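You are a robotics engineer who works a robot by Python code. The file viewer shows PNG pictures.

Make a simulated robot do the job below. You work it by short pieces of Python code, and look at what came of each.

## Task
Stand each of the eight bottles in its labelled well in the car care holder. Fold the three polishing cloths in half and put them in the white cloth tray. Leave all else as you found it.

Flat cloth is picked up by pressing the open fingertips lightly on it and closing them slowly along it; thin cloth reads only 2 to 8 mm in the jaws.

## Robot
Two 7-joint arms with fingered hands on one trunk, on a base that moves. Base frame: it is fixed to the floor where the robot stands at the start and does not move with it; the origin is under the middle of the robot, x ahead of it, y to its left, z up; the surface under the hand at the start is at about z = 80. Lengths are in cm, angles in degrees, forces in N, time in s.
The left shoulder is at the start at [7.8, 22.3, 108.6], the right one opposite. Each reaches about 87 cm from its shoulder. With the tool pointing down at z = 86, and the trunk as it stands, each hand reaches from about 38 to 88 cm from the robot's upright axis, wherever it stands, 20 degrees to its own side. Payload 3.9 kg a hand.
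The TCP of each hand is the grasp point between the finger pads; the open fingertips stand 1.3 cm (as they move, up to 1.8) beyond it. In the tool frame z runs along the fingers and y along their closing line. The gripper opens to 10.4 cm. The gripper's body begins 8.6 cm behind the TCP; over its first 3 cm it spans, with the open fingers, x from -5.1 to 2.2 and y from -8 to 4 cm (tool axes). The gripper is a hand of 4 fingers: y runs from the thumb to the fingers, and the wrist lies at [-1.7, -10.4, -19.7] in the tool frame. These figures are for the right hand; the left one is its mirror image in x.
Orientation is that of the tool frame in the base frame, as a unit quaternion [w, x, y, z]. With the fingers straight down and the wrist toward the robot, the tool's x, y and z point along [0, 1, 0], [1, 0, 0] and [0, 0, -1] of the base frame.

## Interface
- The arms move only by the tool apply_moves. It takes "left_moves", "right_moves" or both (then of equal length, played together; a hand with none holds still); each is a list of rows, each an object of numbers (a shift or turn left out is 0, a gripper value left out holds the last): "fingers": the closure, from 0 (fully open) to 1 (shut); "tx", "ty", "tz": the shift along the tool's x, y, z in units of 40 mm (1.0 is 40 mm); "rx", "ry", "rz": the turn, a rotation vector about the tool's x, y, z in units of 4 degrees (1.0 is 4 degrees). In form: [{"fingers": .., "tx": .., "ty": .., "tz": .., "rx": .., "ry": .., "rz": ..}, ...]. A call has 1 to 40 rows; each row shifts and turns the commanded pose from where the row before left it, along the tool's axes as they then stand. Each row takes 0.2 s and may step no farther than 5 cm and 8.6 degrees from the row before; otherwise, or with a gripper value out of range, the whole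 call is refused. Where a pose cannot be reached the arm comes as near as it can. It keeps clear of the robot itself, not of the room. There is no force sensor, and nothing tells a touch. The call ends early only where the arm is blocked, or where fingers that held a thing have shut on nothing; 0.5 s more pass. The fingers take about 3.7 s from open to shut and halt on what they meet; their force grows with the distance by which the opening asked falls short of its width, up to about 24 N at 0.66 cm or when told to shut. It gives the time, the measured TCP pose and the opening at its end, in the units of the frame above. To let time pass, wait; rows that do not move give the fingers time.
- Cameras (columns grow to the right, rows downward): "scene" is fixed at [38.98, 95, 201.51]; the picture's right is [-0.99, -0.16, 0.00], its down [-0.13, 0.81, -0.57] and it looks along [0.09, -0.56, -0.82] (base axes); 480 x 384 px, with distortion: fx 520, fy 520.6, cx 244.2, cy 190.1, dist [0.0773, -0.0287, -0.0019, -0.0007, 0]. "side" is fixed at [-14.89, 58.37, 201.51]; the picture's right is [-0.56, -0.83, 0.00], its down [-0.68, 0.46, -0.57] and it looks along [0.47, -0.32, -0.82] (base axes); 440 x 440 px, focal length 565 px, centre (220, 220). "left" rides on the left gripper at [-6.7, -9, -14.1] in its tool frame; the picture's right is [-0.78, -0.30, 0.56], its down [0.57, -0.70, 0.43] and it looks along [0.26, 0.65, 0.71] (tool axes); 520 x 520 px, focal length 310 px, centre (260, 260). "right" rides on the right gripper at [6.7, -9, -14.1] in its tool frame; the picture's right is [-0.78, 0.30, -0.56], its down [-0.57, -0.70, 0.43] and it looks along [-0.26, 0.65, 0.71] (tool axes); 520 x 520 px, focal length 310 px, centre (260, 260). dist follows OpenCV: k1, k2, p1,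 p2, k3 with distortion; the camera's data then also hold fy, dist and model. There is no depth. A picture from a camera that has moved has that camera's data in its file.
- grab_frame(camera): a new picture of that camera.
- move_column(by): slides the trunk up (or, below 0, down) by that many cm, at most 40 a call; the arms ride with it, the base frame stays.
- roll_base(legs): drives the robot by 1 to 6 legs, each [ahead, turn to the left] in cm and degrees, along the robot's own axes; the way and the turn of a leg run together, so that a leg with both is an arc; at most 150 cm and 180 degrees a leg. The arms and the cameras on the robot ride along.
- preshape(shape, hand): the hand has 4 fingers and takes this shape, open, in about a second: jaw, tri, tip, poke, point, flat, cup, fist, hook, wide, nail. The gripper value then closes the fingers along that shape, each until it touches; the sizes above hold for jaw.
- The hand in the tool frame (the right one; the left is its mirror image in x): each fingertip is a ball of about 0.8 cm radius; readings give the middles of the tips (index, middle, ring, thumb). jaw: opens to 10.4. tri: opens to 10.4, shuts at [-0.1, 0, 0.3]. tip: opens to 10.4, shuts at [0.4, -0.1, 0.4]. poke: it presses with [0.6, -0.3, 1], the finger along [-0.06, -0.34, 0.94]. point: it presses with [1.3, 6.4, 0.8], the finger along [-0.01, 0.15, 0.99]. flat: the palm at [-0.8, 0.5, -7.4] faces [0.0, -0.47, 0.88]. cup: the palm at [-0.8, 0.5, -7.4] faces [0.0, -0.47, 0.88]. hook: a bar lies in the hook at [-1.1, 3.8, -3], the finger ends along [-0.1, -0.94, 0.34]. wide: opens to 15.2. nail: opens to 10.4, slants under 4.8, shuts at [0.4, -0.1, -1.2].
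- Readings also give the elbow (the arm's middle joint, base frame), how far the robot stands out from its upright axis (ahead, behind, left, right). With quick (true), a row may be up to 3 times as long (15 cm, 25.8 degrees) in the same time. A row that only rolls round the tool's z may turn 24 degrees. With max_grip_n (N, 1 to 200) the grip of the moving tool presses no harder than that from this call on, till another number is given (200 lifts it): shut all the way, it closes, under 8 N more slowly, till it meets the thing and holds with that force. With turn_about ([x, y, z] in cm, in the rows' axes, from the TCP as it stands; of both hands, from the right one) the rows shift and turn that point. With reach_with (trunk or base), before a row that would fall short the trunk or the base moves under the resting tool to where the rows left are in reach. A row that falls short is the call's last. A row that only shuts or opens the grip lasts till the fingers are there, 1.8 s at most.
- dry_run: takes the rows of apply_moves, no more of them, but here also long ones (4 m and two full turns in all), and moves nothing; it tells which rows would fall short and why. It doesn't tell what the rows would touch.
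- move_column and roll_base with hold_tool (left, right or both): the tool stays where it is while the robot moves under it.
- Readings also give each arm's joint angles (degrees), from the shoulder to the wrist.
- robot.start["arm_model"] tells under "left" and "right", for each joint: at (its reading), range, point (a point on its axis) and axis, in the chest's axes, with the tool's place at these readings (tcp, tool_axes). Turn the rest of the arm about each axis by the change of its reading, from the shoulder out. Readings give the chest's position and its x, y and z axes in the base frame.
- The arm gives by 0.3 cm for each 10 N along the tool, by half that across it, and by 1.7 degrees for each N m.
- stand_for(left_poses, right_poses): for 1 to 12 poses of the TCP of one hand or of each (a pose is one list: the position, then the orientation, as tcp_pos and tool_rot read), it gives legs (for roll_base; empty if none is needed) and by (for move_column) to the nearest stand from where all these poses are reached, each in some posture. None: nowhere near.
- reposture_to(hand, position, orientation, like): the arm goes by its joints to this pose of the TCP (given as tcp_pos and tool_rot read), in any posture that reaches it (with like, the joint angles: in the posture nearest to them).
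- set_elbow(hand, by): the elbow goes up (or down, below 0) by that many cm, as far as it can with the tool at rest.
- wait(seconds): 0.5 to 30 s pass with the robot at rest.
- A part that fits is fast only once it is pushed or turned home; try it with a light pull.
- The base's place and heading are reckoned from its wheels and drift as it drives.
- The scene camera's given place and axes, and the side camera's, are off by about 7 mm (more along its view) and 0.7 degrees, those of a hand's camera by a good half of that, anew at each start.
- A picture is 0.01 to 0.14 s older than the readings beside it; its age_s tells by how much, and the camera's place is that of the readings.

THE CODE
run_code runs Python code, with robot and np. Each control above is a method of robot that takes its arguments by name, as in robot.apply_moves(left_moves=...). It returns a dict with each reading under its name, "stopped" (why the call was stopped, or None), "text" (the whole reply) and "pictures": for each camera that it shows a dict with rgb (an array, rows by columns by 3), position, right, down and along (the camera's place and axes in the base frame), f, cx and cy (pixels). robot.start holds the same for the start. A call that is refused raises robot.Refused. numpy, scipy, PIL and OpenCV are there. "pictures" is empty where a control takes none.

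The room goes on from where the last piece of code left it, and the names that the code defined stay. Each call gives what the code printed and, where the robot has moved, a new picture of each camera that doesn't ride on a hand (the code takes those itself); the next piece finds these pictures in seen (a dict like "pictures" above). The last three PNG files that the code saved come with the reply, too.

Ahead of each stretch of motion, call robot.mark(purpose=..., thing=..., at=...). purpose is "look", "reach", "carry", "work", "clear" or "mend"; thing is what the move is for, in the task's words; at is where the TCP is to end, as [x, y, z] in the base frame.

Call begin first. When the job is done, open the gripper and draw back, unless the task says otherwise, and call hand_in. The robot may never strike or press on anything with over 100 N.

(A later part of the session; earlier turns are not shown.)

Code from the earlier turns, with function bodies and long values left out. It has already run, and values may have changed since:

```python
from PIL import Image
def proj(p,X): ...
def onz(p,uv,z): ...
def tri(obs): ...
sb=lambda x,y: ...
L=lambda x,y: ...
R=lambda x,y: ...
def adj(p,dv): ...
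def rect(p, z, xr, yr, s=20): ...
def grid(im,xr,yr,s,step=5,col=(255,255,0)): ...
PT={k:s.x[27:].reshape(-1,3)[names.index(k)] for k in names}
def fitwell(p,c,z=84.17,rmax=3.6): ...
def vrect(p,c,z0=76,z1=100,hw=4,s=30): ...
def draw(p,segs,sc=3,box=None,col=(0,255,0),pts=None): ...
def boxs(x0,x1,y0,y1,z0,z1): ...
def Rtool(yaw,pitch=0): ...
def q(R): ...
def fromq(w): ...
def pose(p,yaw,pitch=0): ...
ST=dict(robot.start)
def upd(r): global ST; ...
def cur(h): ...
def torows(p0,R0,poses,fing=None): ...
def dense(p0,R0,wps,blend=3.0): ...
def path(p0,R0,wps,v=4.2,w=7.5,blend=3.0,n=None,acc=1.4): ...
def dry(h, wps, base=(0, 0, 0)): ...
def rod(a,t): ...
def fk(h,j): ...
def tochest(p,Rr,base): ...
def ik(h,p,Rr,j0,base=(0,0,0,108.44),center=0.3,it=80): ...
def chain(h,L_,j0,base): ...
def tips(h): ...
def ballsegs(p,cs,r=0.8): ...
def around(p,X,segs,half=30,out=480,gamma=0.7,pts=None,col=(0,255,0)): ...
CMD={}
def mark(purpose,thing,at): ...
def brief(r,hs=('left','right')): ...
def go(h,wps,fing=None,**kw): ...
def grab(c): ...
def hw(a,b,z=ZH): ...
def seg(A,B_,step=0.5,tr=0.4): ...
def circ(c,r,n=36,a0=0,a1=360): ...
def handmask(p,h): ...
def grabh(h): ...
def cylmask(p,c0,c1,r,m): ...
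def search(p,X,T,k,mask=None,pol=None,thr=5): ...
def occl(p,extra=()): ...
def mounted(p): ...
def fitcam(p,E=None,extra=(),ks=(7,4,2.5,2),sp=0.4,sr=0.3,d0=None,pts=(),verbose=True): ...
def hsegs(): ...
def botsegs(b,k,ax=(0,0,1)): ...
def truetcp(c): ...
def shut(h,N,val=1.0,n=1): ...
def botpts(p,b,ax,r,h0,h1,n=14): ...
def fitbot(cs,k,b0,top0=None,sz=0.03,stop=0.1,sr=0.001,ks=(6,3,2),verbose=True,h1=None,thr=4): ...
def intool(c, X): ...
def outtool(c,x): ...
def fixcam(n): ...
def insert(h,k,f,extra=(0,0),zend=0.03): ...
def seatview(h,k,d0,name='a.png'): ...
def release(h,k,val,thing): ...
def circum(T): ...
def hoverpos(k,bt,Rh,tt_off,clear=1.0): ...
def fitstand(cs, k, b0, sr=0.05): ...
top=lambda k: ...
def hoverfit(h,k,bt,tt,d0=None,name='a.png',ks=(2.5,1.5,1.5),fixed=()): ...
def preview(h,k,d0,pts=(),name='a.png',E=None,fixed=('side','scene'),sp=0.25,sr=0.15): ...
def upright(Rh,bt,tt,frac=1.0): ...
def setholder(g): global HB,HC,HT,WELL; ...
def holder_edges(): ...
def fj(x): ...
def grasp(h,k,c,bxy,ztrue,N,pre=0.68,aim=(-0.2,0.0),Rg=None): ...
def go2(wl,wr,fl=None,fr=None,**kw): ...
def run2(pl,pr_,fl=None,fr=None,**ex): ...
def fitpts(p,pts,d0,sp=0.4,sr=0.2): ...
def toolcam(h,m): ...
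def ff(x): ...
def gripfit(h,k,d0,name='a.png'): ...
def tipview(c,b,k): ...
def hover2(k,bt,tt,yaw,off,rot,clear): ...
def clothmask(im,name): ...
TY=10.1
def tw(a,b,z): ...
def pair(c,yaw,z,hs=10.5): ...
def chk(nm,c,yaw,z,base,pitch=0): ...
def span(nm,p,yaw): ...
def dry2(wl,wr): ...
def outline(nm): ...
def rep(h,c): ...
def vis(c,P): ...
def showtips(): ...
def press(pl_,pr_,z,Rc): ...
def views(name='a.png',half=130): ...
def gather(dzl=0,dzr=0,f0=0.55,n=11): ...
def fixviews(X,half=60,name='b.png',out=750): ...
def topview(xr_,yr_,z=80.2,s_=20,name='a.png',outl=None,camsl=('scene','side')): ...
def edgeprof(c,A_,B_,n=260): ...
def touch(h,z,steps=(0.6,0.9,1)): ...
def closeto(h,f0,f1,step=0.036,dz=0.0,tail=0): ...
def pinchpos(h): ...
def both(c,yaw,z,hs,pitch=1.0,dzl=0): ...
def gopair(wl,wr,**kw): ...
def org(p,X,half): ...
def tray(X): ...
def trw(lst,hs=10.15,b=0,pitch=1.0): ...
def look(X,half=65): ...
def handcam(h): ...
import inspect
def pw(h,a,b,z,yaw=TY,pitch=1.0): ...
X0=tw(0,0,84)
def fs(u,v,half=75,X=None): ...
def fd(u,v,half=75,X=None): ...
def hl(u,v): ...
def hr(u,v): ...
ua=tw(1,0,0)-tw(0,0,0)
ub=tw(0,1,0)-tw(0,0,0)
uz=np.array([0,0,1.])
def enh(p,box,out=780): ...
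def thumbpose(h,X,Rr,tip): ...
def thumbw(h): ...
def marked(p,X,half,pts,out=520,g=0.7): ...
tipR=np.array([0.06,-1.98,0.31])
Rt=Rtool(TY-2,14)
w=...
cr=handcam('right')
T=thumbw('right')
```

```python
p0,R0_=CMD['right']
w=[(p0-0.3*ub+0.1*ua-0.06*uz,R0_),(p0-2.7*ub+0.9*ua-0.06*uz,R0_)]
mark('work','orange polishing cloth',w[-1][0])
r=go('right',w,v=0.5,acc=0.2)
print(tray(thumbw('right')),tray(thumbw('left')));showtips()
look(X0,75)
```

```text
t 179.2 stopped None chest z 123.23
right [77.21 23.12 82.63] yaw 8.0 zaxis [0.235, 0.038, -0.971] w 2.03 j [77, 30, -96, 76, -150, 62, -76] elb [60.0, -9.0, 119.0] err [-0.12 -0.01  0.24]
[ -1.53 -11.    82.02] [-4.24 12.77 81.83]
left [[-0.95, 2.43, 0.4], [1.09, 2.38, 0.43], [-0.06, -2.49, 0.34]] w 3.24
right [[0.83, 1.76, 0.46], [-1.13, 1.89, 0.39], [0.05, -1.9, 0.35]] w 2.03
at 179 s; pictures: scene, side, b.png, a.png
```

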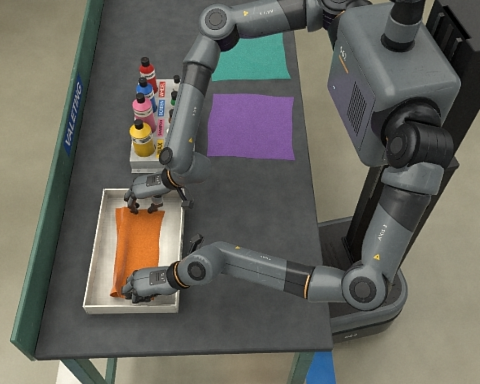

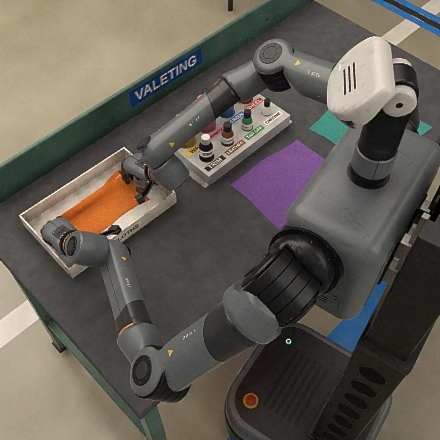

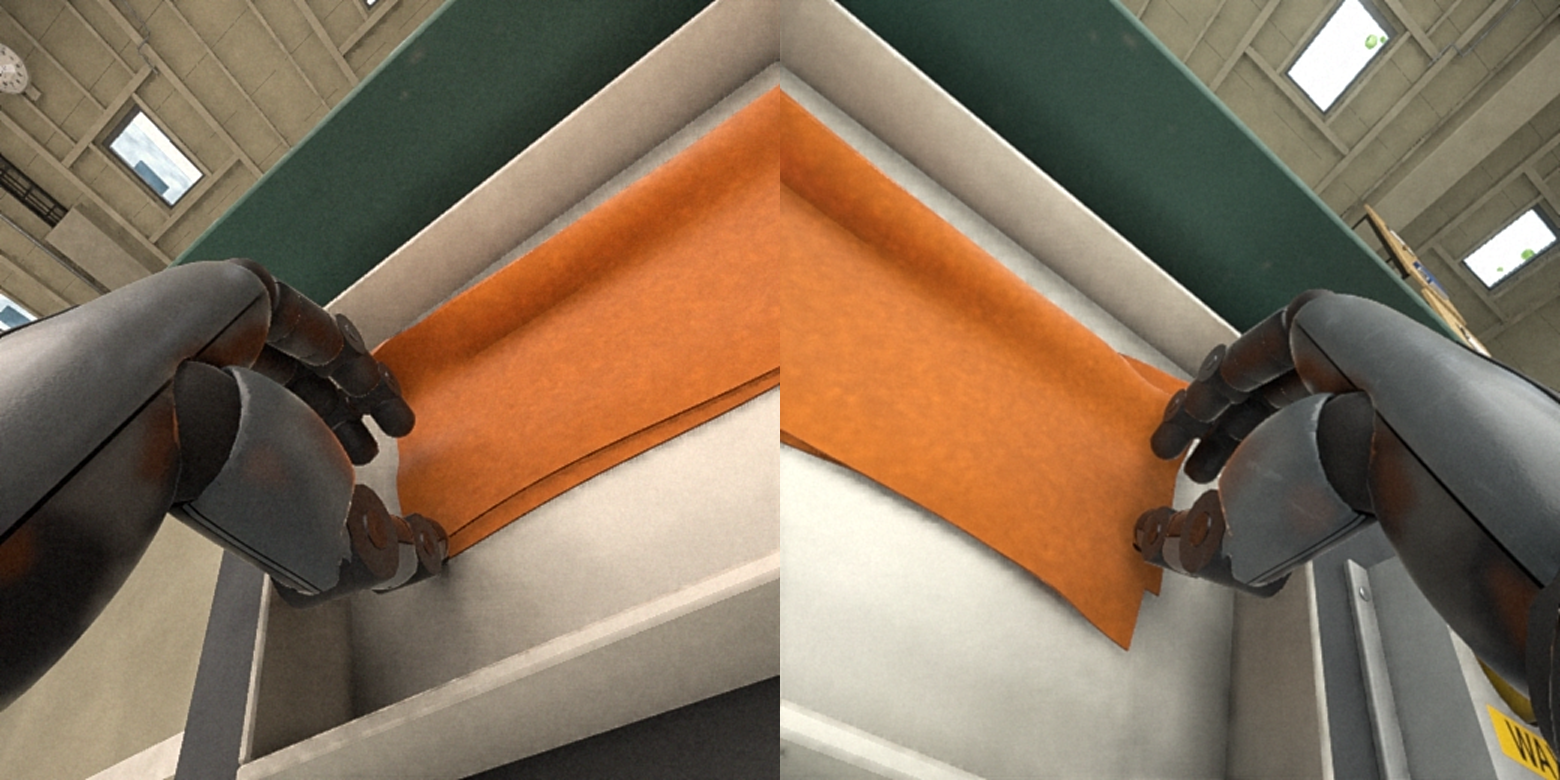

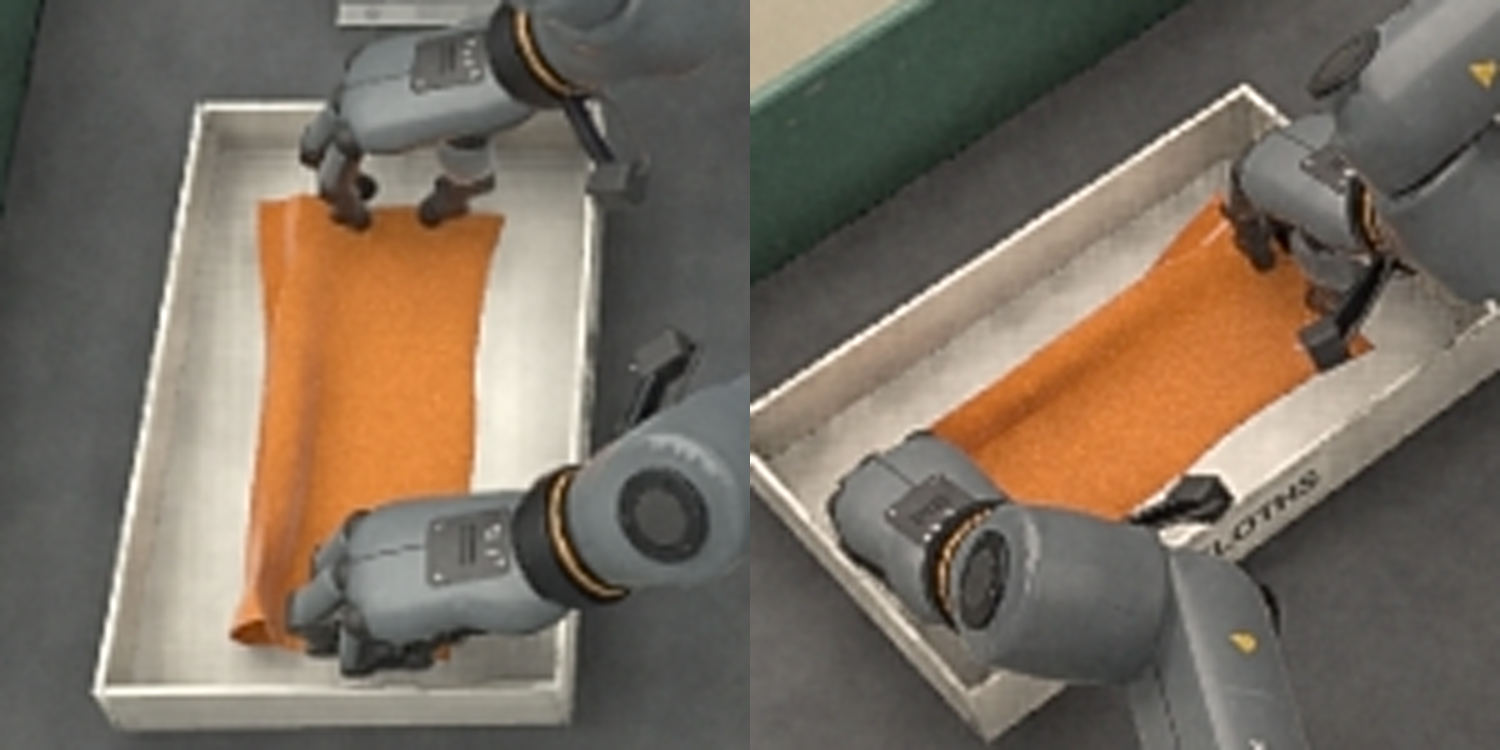

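```python
print({k:v for k,v in ST.items() if k not in('text',) and 'tips' not in k})
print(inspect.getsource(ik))
bx,by,hd=ST['robot x, y, heading']
for h_ in(-8,-15,-22):
  for zc in(123.3,):
    chk('purple',(51.9,-13.1),5.8,81.3,(bx,by,h_,zc),1.5)
    chk('  lift',(55,-12.8),5.8,98,(bx,by,h_,zc),1.5)
    chk('  lift',(59,-12.4),5.8,100,(bx,by,h_,zc),1.5)
topview((30,90),(-36,12),s_=14,outl=outline('purple'))
```

```text
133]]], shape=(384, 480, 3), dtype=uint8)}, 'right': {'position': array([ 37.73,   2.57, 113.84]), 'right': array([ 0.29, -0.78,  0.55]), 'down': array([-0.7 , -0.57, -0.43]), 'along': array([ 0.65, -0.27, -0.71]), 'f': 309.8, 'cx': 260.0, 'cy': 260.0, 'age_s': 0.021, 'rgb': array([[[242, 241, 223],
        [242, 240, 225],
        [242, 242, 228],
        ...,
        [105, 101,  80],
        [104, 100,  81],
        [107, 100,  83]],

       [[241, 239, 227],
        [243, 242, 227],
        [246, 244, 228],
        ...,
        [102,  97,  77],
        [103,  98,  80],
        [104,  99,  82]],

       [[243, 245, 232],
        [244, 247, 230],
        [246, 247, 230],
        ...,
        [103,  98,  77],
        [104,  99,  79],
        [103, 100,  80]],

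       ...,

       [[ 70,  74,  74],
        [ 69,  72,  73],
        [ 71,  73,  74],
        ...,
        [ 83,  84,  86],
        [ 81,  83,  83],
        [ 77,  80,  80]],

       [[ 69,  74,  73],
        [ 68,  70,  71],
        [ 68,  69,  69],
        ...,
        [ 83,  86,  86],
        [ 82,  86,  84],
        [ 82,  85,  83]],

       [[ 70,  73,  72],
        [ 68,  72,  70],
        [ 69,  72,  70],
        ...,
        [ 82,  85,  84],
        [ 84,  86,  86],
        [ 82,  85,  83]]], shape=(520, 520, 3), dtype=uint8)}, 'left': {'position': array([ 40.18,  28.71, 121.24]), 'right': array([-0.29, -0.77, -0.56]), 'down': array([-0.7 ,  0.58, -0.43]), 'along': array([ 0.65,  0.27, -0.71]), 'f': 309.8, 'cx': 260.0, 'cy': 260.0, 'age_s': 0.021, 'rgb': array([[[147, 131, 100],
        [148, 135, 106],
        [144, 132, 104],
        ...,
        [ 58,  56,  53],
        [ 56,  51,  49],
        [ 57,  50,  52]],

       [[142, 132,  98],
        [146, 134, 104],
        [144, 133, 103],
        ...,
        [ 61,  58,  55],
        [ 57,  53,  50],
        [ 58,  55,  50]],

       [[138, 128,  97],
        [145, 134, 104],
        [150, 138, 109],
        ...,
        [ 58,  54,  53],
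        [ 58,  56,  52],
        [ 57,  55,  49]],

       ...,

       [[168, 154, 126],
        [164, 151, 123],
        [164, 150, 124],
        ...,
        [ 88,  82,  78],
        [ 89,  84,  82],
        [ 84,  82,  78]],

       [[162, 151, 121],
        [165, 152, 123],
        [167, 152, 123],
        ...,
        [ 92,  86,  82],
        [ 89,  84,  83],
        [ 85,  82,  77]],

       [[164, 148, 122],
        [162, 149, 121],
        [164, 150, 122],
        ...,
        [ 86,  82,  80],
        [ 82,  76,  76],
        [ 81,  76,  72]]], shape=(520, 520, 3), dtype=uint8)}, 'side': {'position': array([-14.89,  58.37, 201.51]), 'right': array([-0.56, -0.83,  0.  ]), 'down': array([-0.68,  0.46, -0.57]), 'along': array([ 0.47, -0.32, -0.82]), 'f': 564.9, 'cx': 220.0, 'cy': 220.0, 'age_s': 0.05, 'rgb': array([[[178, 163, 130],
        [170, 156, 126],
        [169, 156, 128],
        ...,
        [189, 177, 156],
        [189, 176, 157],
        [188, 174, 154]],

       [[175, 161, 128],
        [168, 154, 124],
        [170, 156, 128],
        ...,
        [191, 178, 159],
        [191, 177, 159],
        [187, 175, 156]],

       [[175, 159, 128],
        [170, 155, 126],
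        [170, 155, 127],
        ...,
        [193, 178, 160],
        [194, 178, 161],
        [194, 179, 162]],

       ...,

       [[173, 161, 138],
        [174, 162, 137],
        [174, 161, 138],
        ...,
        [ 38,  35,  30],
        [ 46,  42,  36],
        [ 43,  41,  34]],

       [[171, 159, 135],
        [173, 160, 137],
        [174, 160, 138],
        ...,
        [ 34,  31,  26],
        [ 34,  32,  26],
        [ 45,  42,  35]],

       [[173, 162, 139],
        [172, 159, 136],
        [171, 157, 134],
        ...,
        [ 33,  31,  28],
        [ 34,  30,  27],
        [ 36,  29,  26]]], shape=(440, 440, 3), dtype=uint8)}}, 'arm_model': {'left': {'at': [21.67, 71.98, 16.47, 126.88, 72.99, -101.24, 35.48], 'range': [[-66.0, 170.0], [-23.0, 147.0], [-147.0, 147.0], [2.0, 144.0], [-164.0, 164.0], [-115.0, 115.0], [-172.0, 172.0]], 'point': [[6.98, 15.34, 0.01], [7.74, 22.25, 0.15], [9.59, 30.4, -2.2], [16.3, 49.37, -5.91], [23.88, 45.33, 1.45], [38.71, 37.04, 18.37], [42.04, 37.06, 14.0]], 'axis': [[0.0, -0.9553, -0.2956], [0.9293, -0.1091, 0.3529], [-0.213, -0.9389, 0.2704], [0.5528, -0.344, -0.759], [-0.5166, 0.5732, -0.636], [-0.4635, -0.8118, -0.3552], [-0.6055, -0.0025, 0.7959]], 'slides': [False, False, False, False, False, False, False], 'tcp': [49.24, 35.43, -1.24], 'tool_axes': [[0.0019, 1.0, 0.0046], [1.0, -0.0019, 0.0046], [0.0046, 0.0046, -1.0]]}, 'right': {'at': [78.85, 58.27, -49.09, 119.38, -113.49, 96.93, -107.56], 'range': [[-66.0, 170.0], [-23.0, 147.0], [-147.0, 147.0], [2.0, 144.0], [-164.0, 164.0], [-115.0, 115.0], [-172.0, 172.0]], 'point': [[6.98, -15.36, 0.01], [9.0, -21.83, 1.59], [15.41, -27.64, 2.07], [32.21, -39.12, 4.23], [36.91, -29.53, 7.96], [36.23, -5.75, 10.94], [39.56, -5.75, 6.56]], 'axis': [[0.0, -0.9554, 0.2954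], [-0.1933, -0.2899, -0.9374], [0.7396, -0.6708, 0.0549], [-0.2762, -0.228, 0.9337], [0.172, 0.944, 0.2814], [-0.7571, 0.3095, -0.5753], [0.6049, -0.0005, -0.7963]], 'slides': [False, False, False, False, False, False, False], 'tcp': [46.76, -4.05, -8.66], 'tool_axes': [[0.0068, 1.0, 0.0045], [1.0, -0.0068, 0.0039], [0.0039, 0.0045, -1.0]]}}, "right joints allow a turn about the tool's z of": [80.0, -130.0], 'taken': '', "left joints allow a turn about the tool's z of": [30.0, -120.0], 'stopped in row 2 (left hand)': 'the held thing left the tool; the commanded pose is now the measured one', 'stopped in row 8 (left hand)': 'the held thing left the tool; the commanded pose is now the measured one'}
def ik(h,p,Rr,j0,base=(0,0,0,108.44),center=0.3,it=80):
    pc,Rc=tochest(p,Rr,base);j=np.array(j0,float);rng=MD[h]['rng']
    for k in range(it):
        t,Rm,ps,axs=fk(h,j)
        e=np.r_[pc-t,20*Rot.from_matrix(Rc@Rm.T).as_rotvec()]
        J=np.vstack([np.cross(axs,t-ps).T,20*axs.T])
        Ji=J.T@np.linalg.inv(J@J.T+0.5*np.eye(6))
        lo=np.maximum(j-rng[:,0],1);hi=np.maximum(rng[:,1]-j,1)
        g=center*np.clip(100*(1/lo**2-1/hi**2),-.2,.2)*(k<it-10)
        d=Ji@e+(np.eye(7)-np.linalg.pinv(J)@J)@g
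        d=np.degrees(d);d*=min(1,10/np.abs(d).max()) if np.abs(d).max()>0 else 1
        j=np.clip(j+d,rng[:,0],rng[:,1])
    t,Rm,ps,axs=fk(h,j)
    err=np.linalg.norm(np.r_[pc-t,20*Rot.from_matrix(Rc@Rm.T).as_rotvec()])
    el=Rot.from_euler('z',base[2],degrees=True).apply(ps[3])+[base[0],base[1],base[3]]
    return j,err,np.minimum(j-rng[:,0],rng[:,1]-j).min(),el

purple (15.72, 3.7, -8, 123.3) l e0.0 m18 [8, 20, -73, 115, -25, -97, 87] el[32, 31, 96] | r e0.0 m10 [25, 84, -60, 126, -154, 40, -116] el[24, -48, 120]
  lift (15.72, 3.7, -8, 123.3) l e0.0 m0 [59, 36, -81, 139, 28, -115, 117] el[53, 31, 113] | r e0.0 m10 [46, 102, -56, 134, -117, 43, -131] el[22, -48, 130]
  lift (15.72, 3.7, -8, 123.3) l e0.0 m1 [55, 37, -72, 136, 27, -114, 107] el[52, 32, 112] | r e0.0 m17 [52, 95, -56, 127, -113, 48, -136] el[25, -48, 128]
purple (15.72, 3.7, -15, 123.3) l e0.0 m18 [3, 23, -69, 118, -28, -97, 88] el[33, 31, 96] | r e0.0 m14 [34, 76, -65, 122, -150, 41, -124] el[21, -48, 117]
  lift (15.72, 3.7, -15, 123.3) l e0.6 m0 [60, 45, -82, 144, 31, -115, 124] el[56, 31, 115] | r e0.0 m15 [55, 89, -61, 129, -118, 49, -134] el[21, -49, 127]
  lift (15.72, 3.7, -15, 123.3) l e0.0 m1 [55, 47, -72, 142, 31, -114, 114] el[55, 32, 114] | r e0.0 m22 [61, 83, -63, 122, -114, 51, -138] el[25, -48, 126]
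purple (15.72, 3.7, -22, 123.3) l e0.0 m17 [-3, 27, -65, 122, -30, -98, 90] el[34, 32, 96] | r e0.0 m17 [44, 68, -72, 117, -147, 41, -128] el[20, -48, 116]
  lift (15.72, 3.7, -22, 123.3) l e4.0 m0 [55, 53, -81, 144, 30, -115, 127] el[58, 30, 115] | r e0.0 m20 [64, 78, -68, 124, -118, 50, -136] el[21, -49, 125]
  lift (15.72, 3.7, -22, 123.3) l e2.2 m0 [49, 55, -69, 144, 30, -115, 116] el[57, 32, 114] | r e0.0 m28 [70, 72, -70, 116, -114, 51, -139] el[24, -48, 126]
at 179 s; pictures: a.png
```

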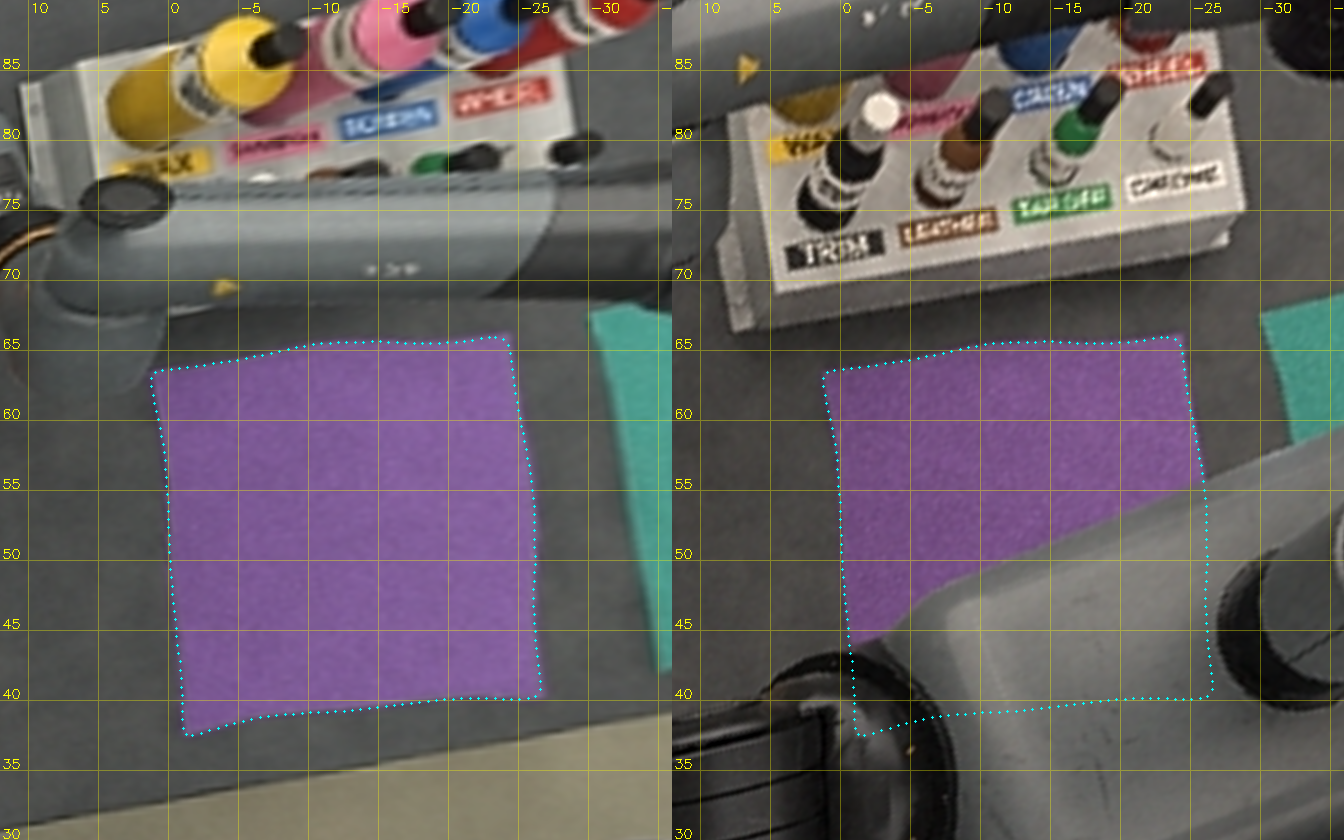

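```python
def arc(b0,ahead,turn):
    x,y,h=b0;t=np.radians(turn);ch=ahead*(np.sinc(t/2/np.pi));m=np.radians(h)+t/2
    return (x+ch*np.cos(m),y+ch*np.sin(m),h+turn)
B0=tuple(ST['robot x, y, heading']);print(B0)
for ah,tn in((-7,-28),(-9,-31),(-9,-36)):
    b_=tuple(np.round(arc(B0,ah,tn),1).tolist())+(123.3,)
    chk('purple',(51.9,-13.1),5.8,81.3,b_,1.5)
    chk('  lift',(52.5,-13),5.8,100,b_,1.5)
    chk('  turnd',(54,-2),b_[2]-5,100,b_,1.5)
print([k for k in ST if 'stand' in k],[ST[k] for k in ST if 'stand' in k])
print({k:np.round(v,1).tolist() for k,v in PT.items()})
```

```text
(15.72, 3.7, 21.3)
purple (8.8, 2.8, -6.7, 123.3) l e0.0 m22 [19, 23, -70, 111, -13, -93, 88] el[30, 31, 98] | r e0.0 m17 [36, 78, -65, 116, -147, 40, -121] el[22, -48, 119]
  lift (8.8, 2.8, -6.7, 123.3) l e0.0 m1 [53, 35, -70, 134, 25, -114, 103] el[44, 32, 110] | r e0.0 m17 [51, 96, -56, 127, -113, 48, -135] el[19, -49, 129]
  turnd (8.8, 2.8, -6.7, 123.3) l e0.0 m1 [36, 64, -53, 143, 29, -85, 75] el[36, 45, 114] | r e0.0 m12 [78, 71, -75, 132, -127, 79, -91] el[32, -44, 128]
purple (6.9, 2.8, -9.7, 123.3) l e0.0 m23 [19, 26, -68, 111, -11, -92, 89] el[30, 31, 98] | r e0.0 m21 [44, 72, -70, 110, -143, 39, -125] el[21, -47, 118]
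  lift (6.9, 2.8, -9.7, 123.3) l e0.0 m1 [49, 37, -66, 133, 22, -114, 99] el[43, 31, 109] | r e0.0 m22 [57, 88, -60, 122, -113, 50, -137] el[18, -49, 127]
  turnd (6.9, 2.8, -9.7, 123.3) l e0.0 m3 [31, 66, -46, 141, 31, -82, 70] el[35, 45, 114] | r e0.0 m17 [83, 64, -79, 127, -126, 79, -89] el[30, -42, 129]
purple (6.9, 3.2, -14.7, 123.3) l e0.0 m22 [15, 29, -65, 114, -13, -93, 90] el[31, 31, 98] | r e0.0 m23 [51, 66, -75, 105, -141, 38, -127] el[20, -47, 118]
  lift (6.9, 3.2, -14.7, 123.3) l e0.0 m1 [49, 44, -66, 137, 26, -114, 105] el[45, 32, 111] | r e0.0 m27 [64, 80, -66, 117, -113, 51, -139] el[18, -48, 126]
  turnd (6.9, 3.2, -14.7, 123.3) l e0.0 m1 [22, 71, -37, 143, 33, -77, 65] el[36, 46, 114] | r e0.0 m21 [91, 56, -85, 123, -124, 79, -83] el[30, -41, 130]
['stands out'] [[72.0, 24.0, 47.0, 35.0]]
{'wWAX': [80.8, 4.3, 84.2], 'wSHA': [82.3, -3.5, 84.2], 'wSCR': [83.7, -11.5, 84.2], 'wWHE': [85.1, -19.3, 84.2], 'wTRI': [72.6, 2.8, 84.2], 'wLEA': [73.9, -5.0, 84.2], 'wTAR': [75.4, -12.9, 84.2], 'wCHR': [76.7, -20.7, 84.2], 'hFL': [84.1, 9.4, 84.2], 'hNL': [66.3, 6.3, 84.2], 'hFR': [90.0, -23.3, 84.2], 'hNR': [72.1, -26.2, 84.2], 'tFR': [88.4, 20.1, 84.5], 'tNR': [66.7, 16.2, 84.5], 'tFL': [82.3, 53.2, 84.5], 'tNL': [60.4, 49.3, 84.5], 'oFR': [61.4, 9.2, 80.2], 'oFL': [56.4, 34.6, 80.2], 'oNL': [30.6, 29.9, 80.2], 'pFL': [63.4, 1.3, 80.2], 'pNL': [37.3, -1.2, 80.2], 'pNR': [40.2, -26.9, 80.2], 'gNR': [47.2, -60.4, 80.2], 'cGreen': [58.3, 4.2, 89.8], 'cWhite': [49.9, 3.6, 88.7], 'cBlack': [92.4, 5.8, 91.4], 'cRed': [96.6, -1.6, 95.8], 'cBrown': [97.2, -11.4, 90.4], 'cBlue': [94.2, 22.1, 95.4], 'cPink': [49.9, 44.7, 96.9]}
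at 179 s; pictures: none, as the robot has not moved
```

```python
(pL,RL),(pR,RR)=CMD['left'],CMD['right']
e=both((59.3,24.2),16.3,93.5,10.2,1.5)
wl=[(pL-0.25*ua+1.5*uz,RL),(pL-2*ua-0.8*ub+7.0*uz,Rtool(13,10)),e[0]]
wr=[(pR+1.5*uz,RR),(pR-2.5*ua+0.3*ub+7.0*uz,Rtool(11,9)),e[1]]
print(dry2(wl,wr)[:300])
mark('clear','orange polishing cloth',e[0][0])
r=gopair(wl,wr,v=2.6,acc=0.55,fl=0.68,fr=0.8)
look(X0,75)
```

```text
every row is in reach
left fingertips at the last pose, as now bent (base frame): [[60.4, 34.0, 93.2], [59.7, 35.9, 93.2], [56.1, 36.8, 98.9], [55.4, 33.4, 93.1]]
right fingertips at the last pose, as now bent (base frame): [[64.0, 15.0, 93.1], [64.7, 13.2, 93.1], [62.5, 10.6, 98.8], [60.7, 13.2, 93
t 182.6 stopped None chest z 123.26
left [57.65 34.07 93.84] yaw 16.1 zaxis [0.028, 0.007, -1.0] w 3.55 j [21, 52, -44, 131, 18, -79, 60] elb [17.0, 50.0, 106.0] err [-0.07 -0.09  0.08]
right [62.41 13.64 93.71] yaw 16.3 zaxis [0.029, 0.006, -1.0] w 2.03 j [87, 59, -94, 122, -133, 71, -81] elb [60.0, -21.0, 129.0] err [-0.05  0.01  0.1 ]
at 183 s; pictures: scene, side, b.png, a.png
```

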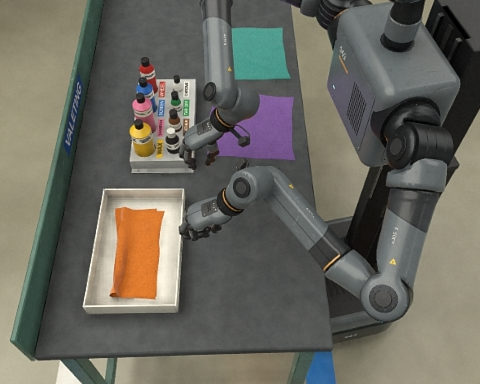

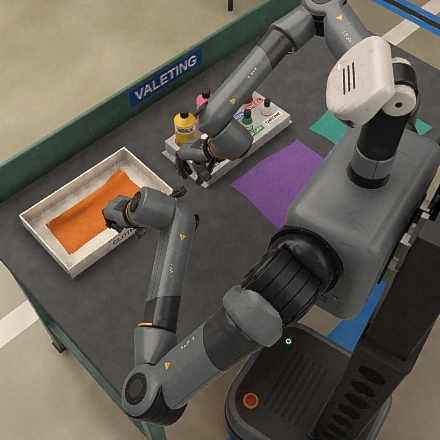

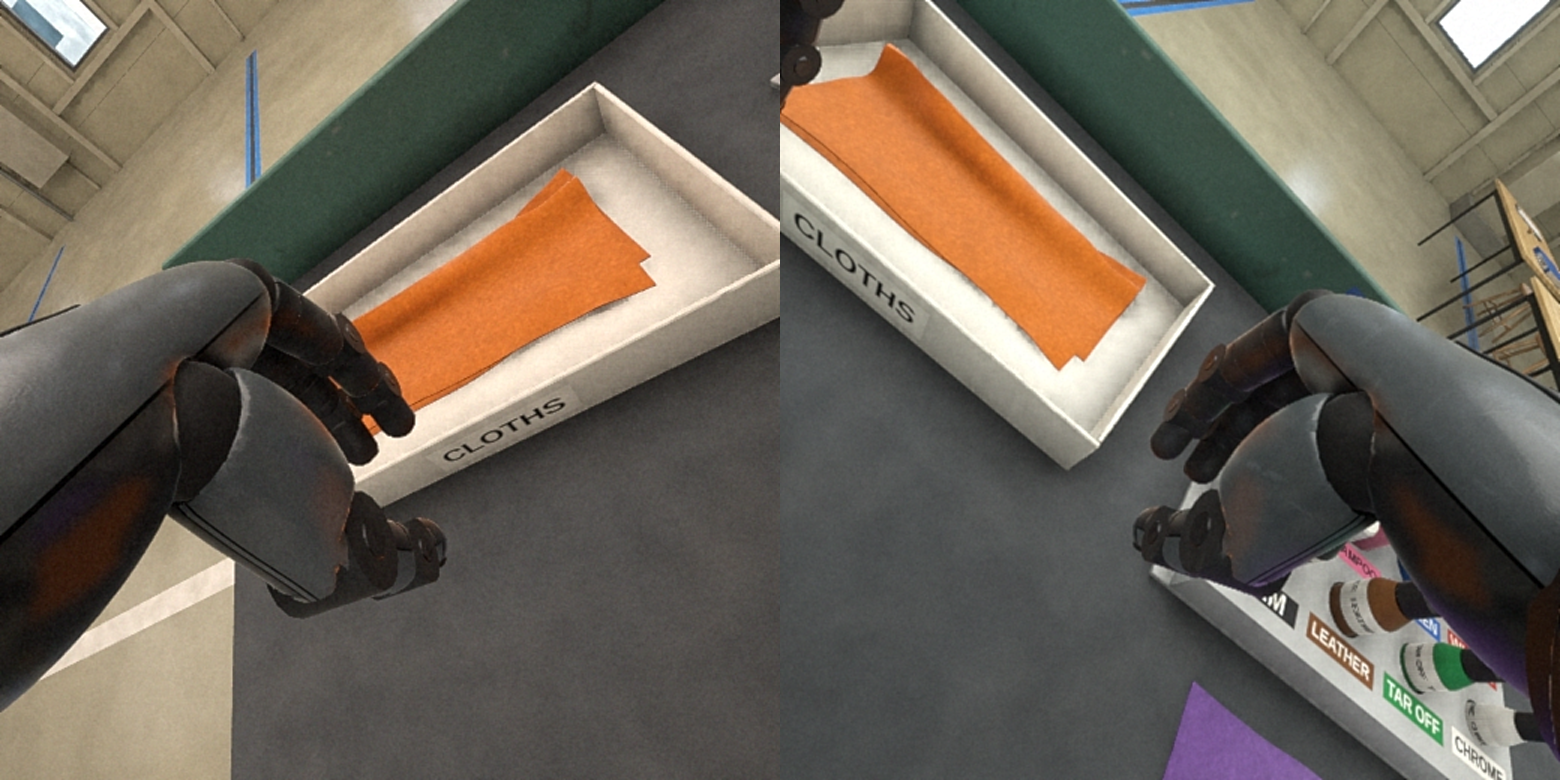

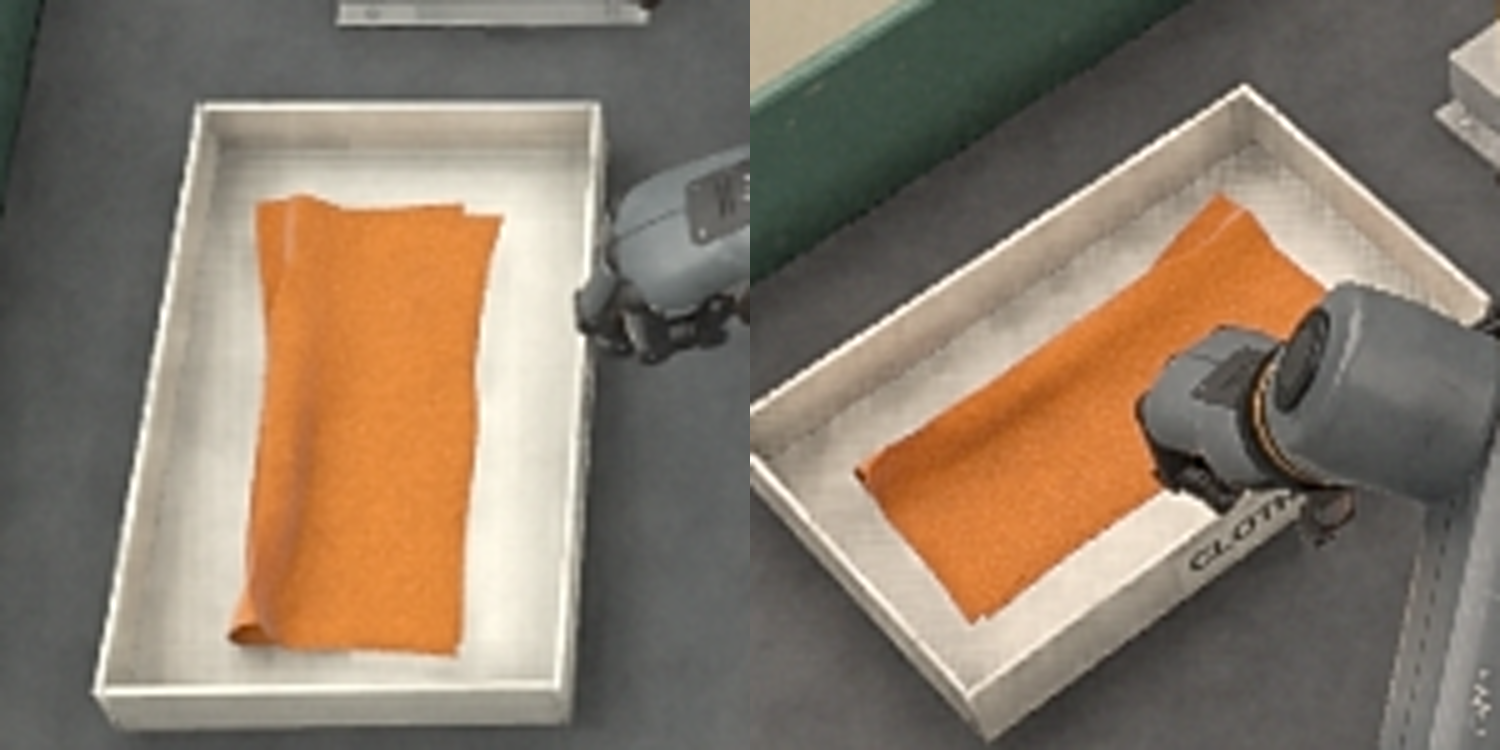

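```python
cs,cd=fixcam('scene'),fixcam('side');cl,cr=handcam('left'),handcam('right')
for nm,ob in dict(NR=[hr(1059,371),hl(656,285),fs(503,215)],FR=[hr(1085,362),hl(651,257),fs(464,205)],foldR=[hr(1146,282),hl(563,168),fs(257,203),fd(1221,193)],foldL=[hr(889,44),fs(231,634),fd(856,470)],FL=[fs(457,657),fd(974,625)]).items():
    X,res=tri(ob);print(nm,tray(X),res)
for nm,ob in dict(tFL=[fs(95,693)],tNL=[fs(571,684),fd(968,700)],tNR=[fs(598,103),hr(1098,447)],tFR=[fs(197,104),fd(1244,87),hl(594,84),hr(1213,285)]).items():
    print(nm,[tray(onz(*o_,84.55))[:2] for o_ in ob],tray(PT[nm]))
PC=(51.9,-13.1);PY=5.8
pl_,pr_=pair(PC,PY,81.4,10.2)
mark('reach','purple polishing cloth',pl_)
r=upd(robot.roll_base(legs=[[-9,-31]]));CMD['left']=cur('left');CMD['right']=cur('right');brief(r);print(ST['robot x, y, heading'])
Image.fromarray(np.hstack([draw(c_,[],1.5,pts=proj(c_,vis(c_,outline('purple')))) for c_ in(handcam('left'),handcam('right'))])).save('a.png')
```

```text
NR [ -5.33 -11.63  80.68] [[0.8, -0.0], [0.6, -2.2], [0.6, 0.9]]
FR [ -3.04 -12.55  80.51] [[-0.1, 0.3], [0.4, -2.1], [0.3, 0.6]]
foldR [  7.91 -12.04  81.93] [[1.5, -0.4], [1.1, -1.4], [0.3, 0.7], [-0.2, 0.6]]
foldL [ 5.74 13.39 83.29] [[3.2, 1.1], [1.4, -0.1], [-1.2, 0.3]]
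FL [-4.41 13.78 80.58] [[-0.0, -0.1], [-0.0, 0.1]]
tFL [array([11.73, 16.71])] [10.98 16.81 84.53]
tNL [array([-10.56,  17.04]), array([-10.23,  17.26])] [-11.28  16.86  84.53]
tNR [array([-10.55, -16.59]), array([-10.86, -16.34])] [-10.9  -16.83  84.51]
tFR [array([ 11.27, -17.1 ]), array([ 11.14, -16.84]), array([ 10.59, -16.44]), array([ 10.8 , -16.64])] [ 11.2  -16.85  84.54]
t 185.1 stopped None chest z 123.28
left [58.77  6.67 93.8 ] yaw -15.5 zaxis [0.027, -0.009, -1.0] w 3.55 j [21, 52, -44, 131, 18, -79, 60] elb [33.0, 42.0, 106.0] err [0. 0. 0.]
right [ 52.13 -13.24  93.7 ] yaw -15.4 zaxis [0.027, -0.009, -1.0] w 2.03 j [87, 59, -94, 122, -133, 71, -81] elb [32.0, -41.0, 129.0] err [0. 0. 0.]
[6.65, 2.37, -10.6]
at 185 s; pictures: scene, side, a.png
```

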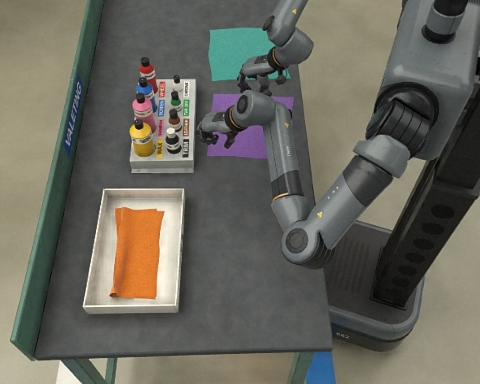

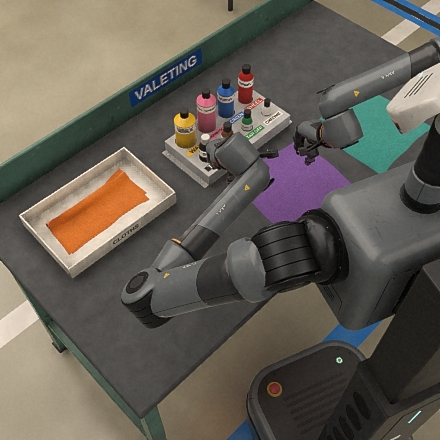

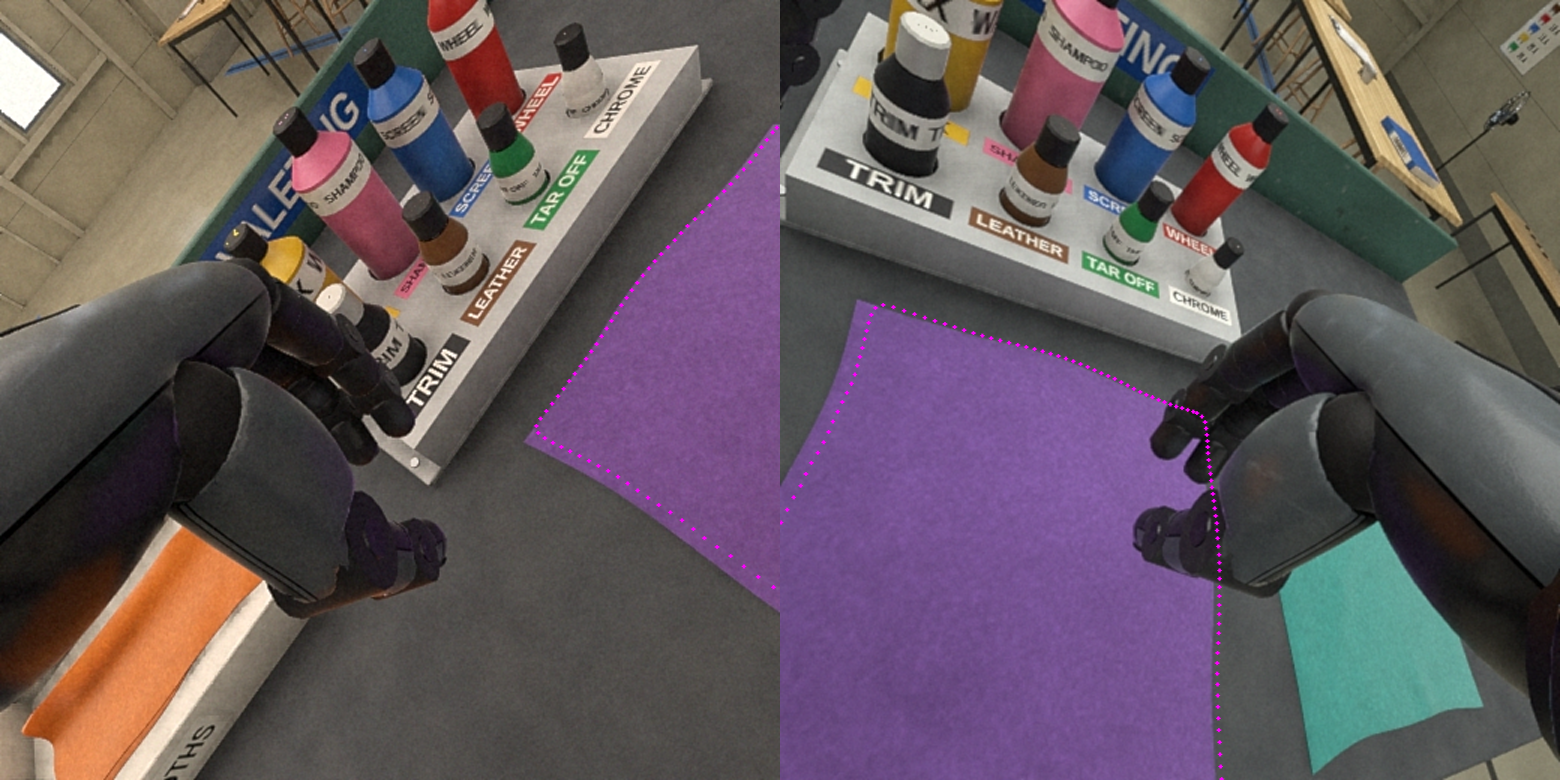

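```python
cl,cr=handcam('left'),handcam('right')
px=lambda u,v:(np.array([u%780,v])+.5)/1.5-.5
c1=fitpts(mounted(grabh('left')),[(PT['pFL'],px(523,442)),(PT['hNR'],px(697,45))],cl['d'],sp=np.array([.7,.7,.1]),sr=np.array([.15,.15,.5]))
c2=fitpts(mounted(grabh('right')),[(PT['pFL'],px(857,299)),(PT['hFL'],px(868,14)),(PT['gNR'],px(1483,707))],cr['d'],sp=np.array([.7,.7,.1]),sr=np.array([.15,.15,.5]))
OFF={'left':rep('left',c1),'right':rep('right',c2)}
Rc=Rtool(PY,1.5)
pl_,pr_=pair(PC,PY,83.6,10.2)
e=both((52.6,-10.5),1.0,88.0,10.2,1.5)
wl=[e[0],(pl_-OFF['left'],Rc)];wr=[e[1],(pr_-OFF['right'],Rc)]
print(dry2(wl+[(wl[-1][0]-2.3*uz,Rc),(wl[-1][0]+[3,0.3,15],Rc)],wr+[(wr[-1][0]-2.3*uz,Rc),(wr[-1][0]+[3,0.3,15],Rc)])[:300])
r=gopair(wl,wr,v=1.9,acc=0.5,fl=0.27,fr=0.27);showtips()
Image.fromarray(np.hstack([draw(c_,[],1.5,pts=proj(c_,vis(c_,outline('purple')))) for c_ in(handcam('left'),handcam('right'))])).save('a.png')
```

```text
cam [-0.32 -0.71  0.07 -0.67 -0.08 -0.23] res [-0.1 -0.3  0.3  0.3]
cam [-0.37 -0.16  0.15 -0.12 -0.03 -0.  ] res [-0.4  0.2  0.6 -0.2 -0.1 -0.1]
left true tcp [58.48  5.76 93.84] true-told [-0.29 -0.91  0.04] tips [[60.57, 4.18, 93.54], [61.08, 6.15, 93.48], [56.0, 6.46, 93.56]]
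right true tcp [ 51.77 -13.43  93.87] true-told [-0.36 -0.19  0.17] tips [[53.7, -13.1, 93.46], [53.3, -15.03, 93.54], [49.96, -12.88, 93.46]]
every row is in reach
left fingertips at the last pose, as now bent (base frame): [[56.7, -2.3, 98.2], [56.4, -0.4, 98.2], [53.0, 1.2, 103.9], [51.6, -2.0, 98.3]]
right fingertips at the last pose, as now bent (base frame): [[58.0, -21.7, 98.1], [58.3, -23.6, 98.1], [55.8, -25.8, 103.8], [54.4, -22.
t 188.2 stopped None chest z 123.26
left [51.13 -2.07 83.61] yaw 5.8 zaxis [0.021, 0.005, -1.0] w 7.29 j [20, 28, -66, 116, -9, -95, 87] elb [31.0, 32.0, 99.0] err [-0.03 -0.03  0.05]
right [ 53.27 -23.1   83.46] yaw 5.6 zaxis [0.028, 0.001, -1.0] w 7.8 j [77, 70, -104, 112, -146, 35, -102] elb [26.0, -46.0, 126.0] err [-0.02 -0.04  0.03]
left [[-1.13, 4.62, 0.47], [1.08, 4.62, 0.38], [-0.04, -4.6, 0.3]] w 7.29
right [[1.15, 4.61, 0.47], [-0.98, 4.59, 0.48], [-0.01, -4.71, 0.25]] w 7.8
at 188 s; pictures: scene, side, a.png
```

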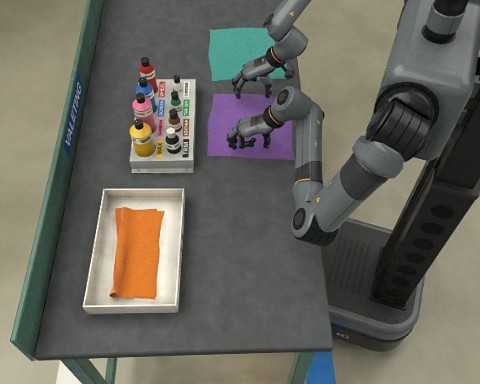

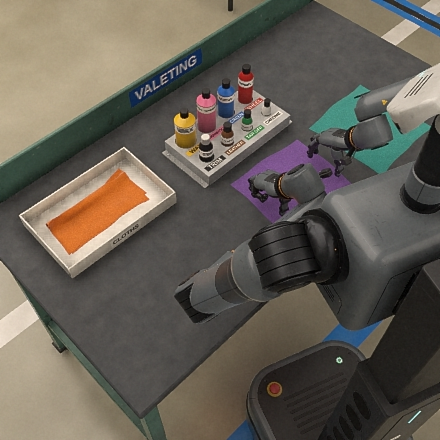

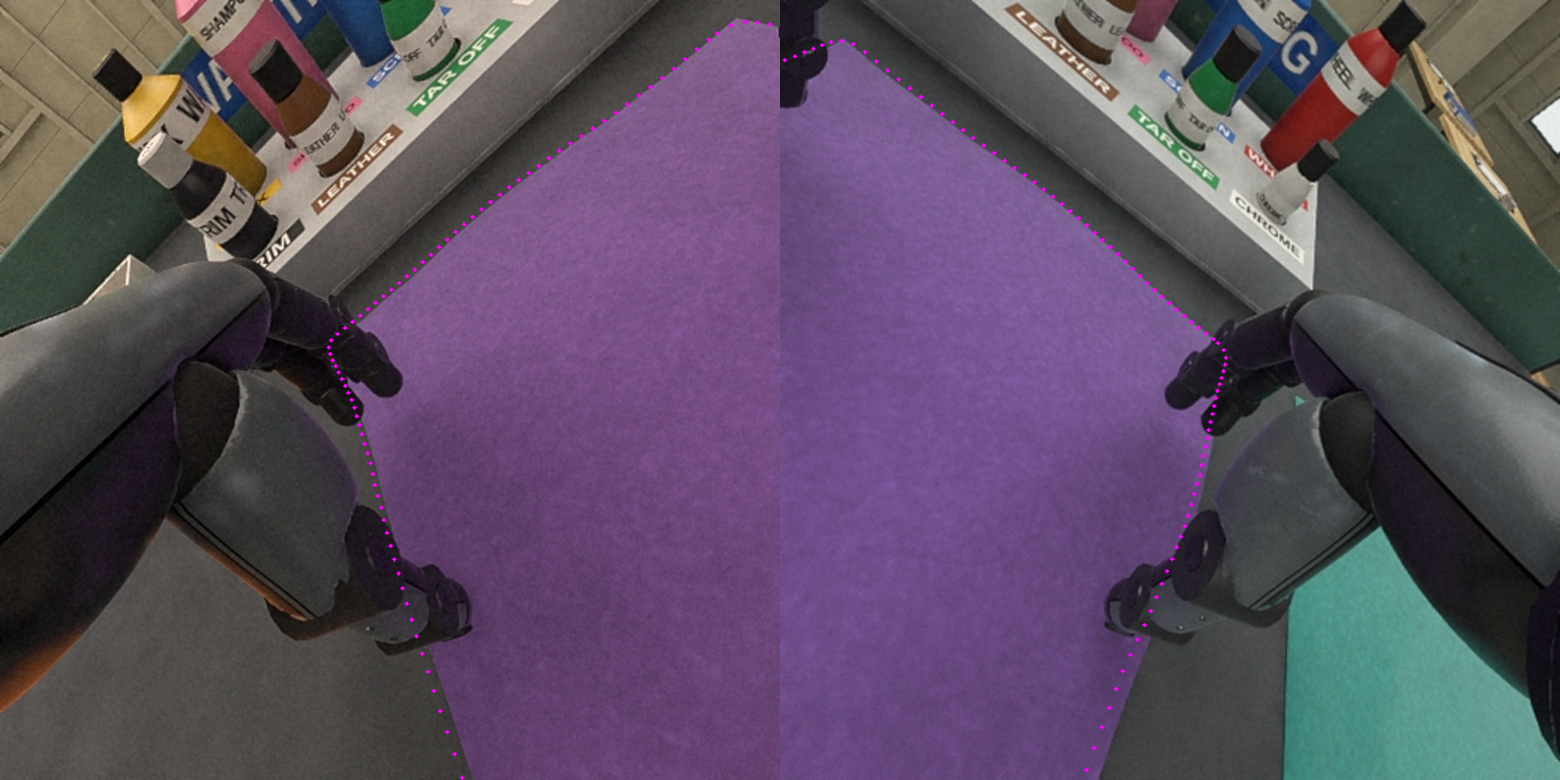

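```python
uP=np.array([np.cos(np.radians(PY)),np.sin(np.radians(PY)),0])
press(pl_+0.05*uP,pr_+0.2*uP,81.42,Rc)
for h in('left','right'): print(h,'rot err',np.degrees((CMD[h][1].inv()*cur(h)[1]).as_rotvec()),thumbw(h))
views('b.png',half=160)
```

```text
t 190.5 stopped None chest z 123.26
left [51.26 -1.92 81.36] yaw 5.8 zaxis [0.021, 0.005, -1.0] w 7.29 j [19, 28, -67, 112, -10, -92, 89] elb [31.0, 32.0, 99.0] err [ 0.05  0.12 -0.02]
right [ 53.59 -23.06  81.47] yaw 5.7 zaxis [0.026, -0.002, -1.0] w 7.53 j [75, 68, -104, 109, -148, 34, -101] elb [27.0, -45.0, 125.0] err [ 0.1  -0.02  0.22]
left [[-1.13, 4.62, 0.47], [1.08, 4.62, 0.38], [-0.04, -4.6, 0.3]] w 7.29
right [[1.1, 4.52, 0.41], [-1.13, 4.49, 0.33], [-0.01, -4.71, 0.25]] w 7.53
left rot err [ 0.27  0.18 -0.04] [46.41 -3.34 81.  ]
right rot err [ 0.05 -0.24  0.12] [ 48.55 -23.73  81.27]
at 191 s; pictures: scene, side, b.png
```

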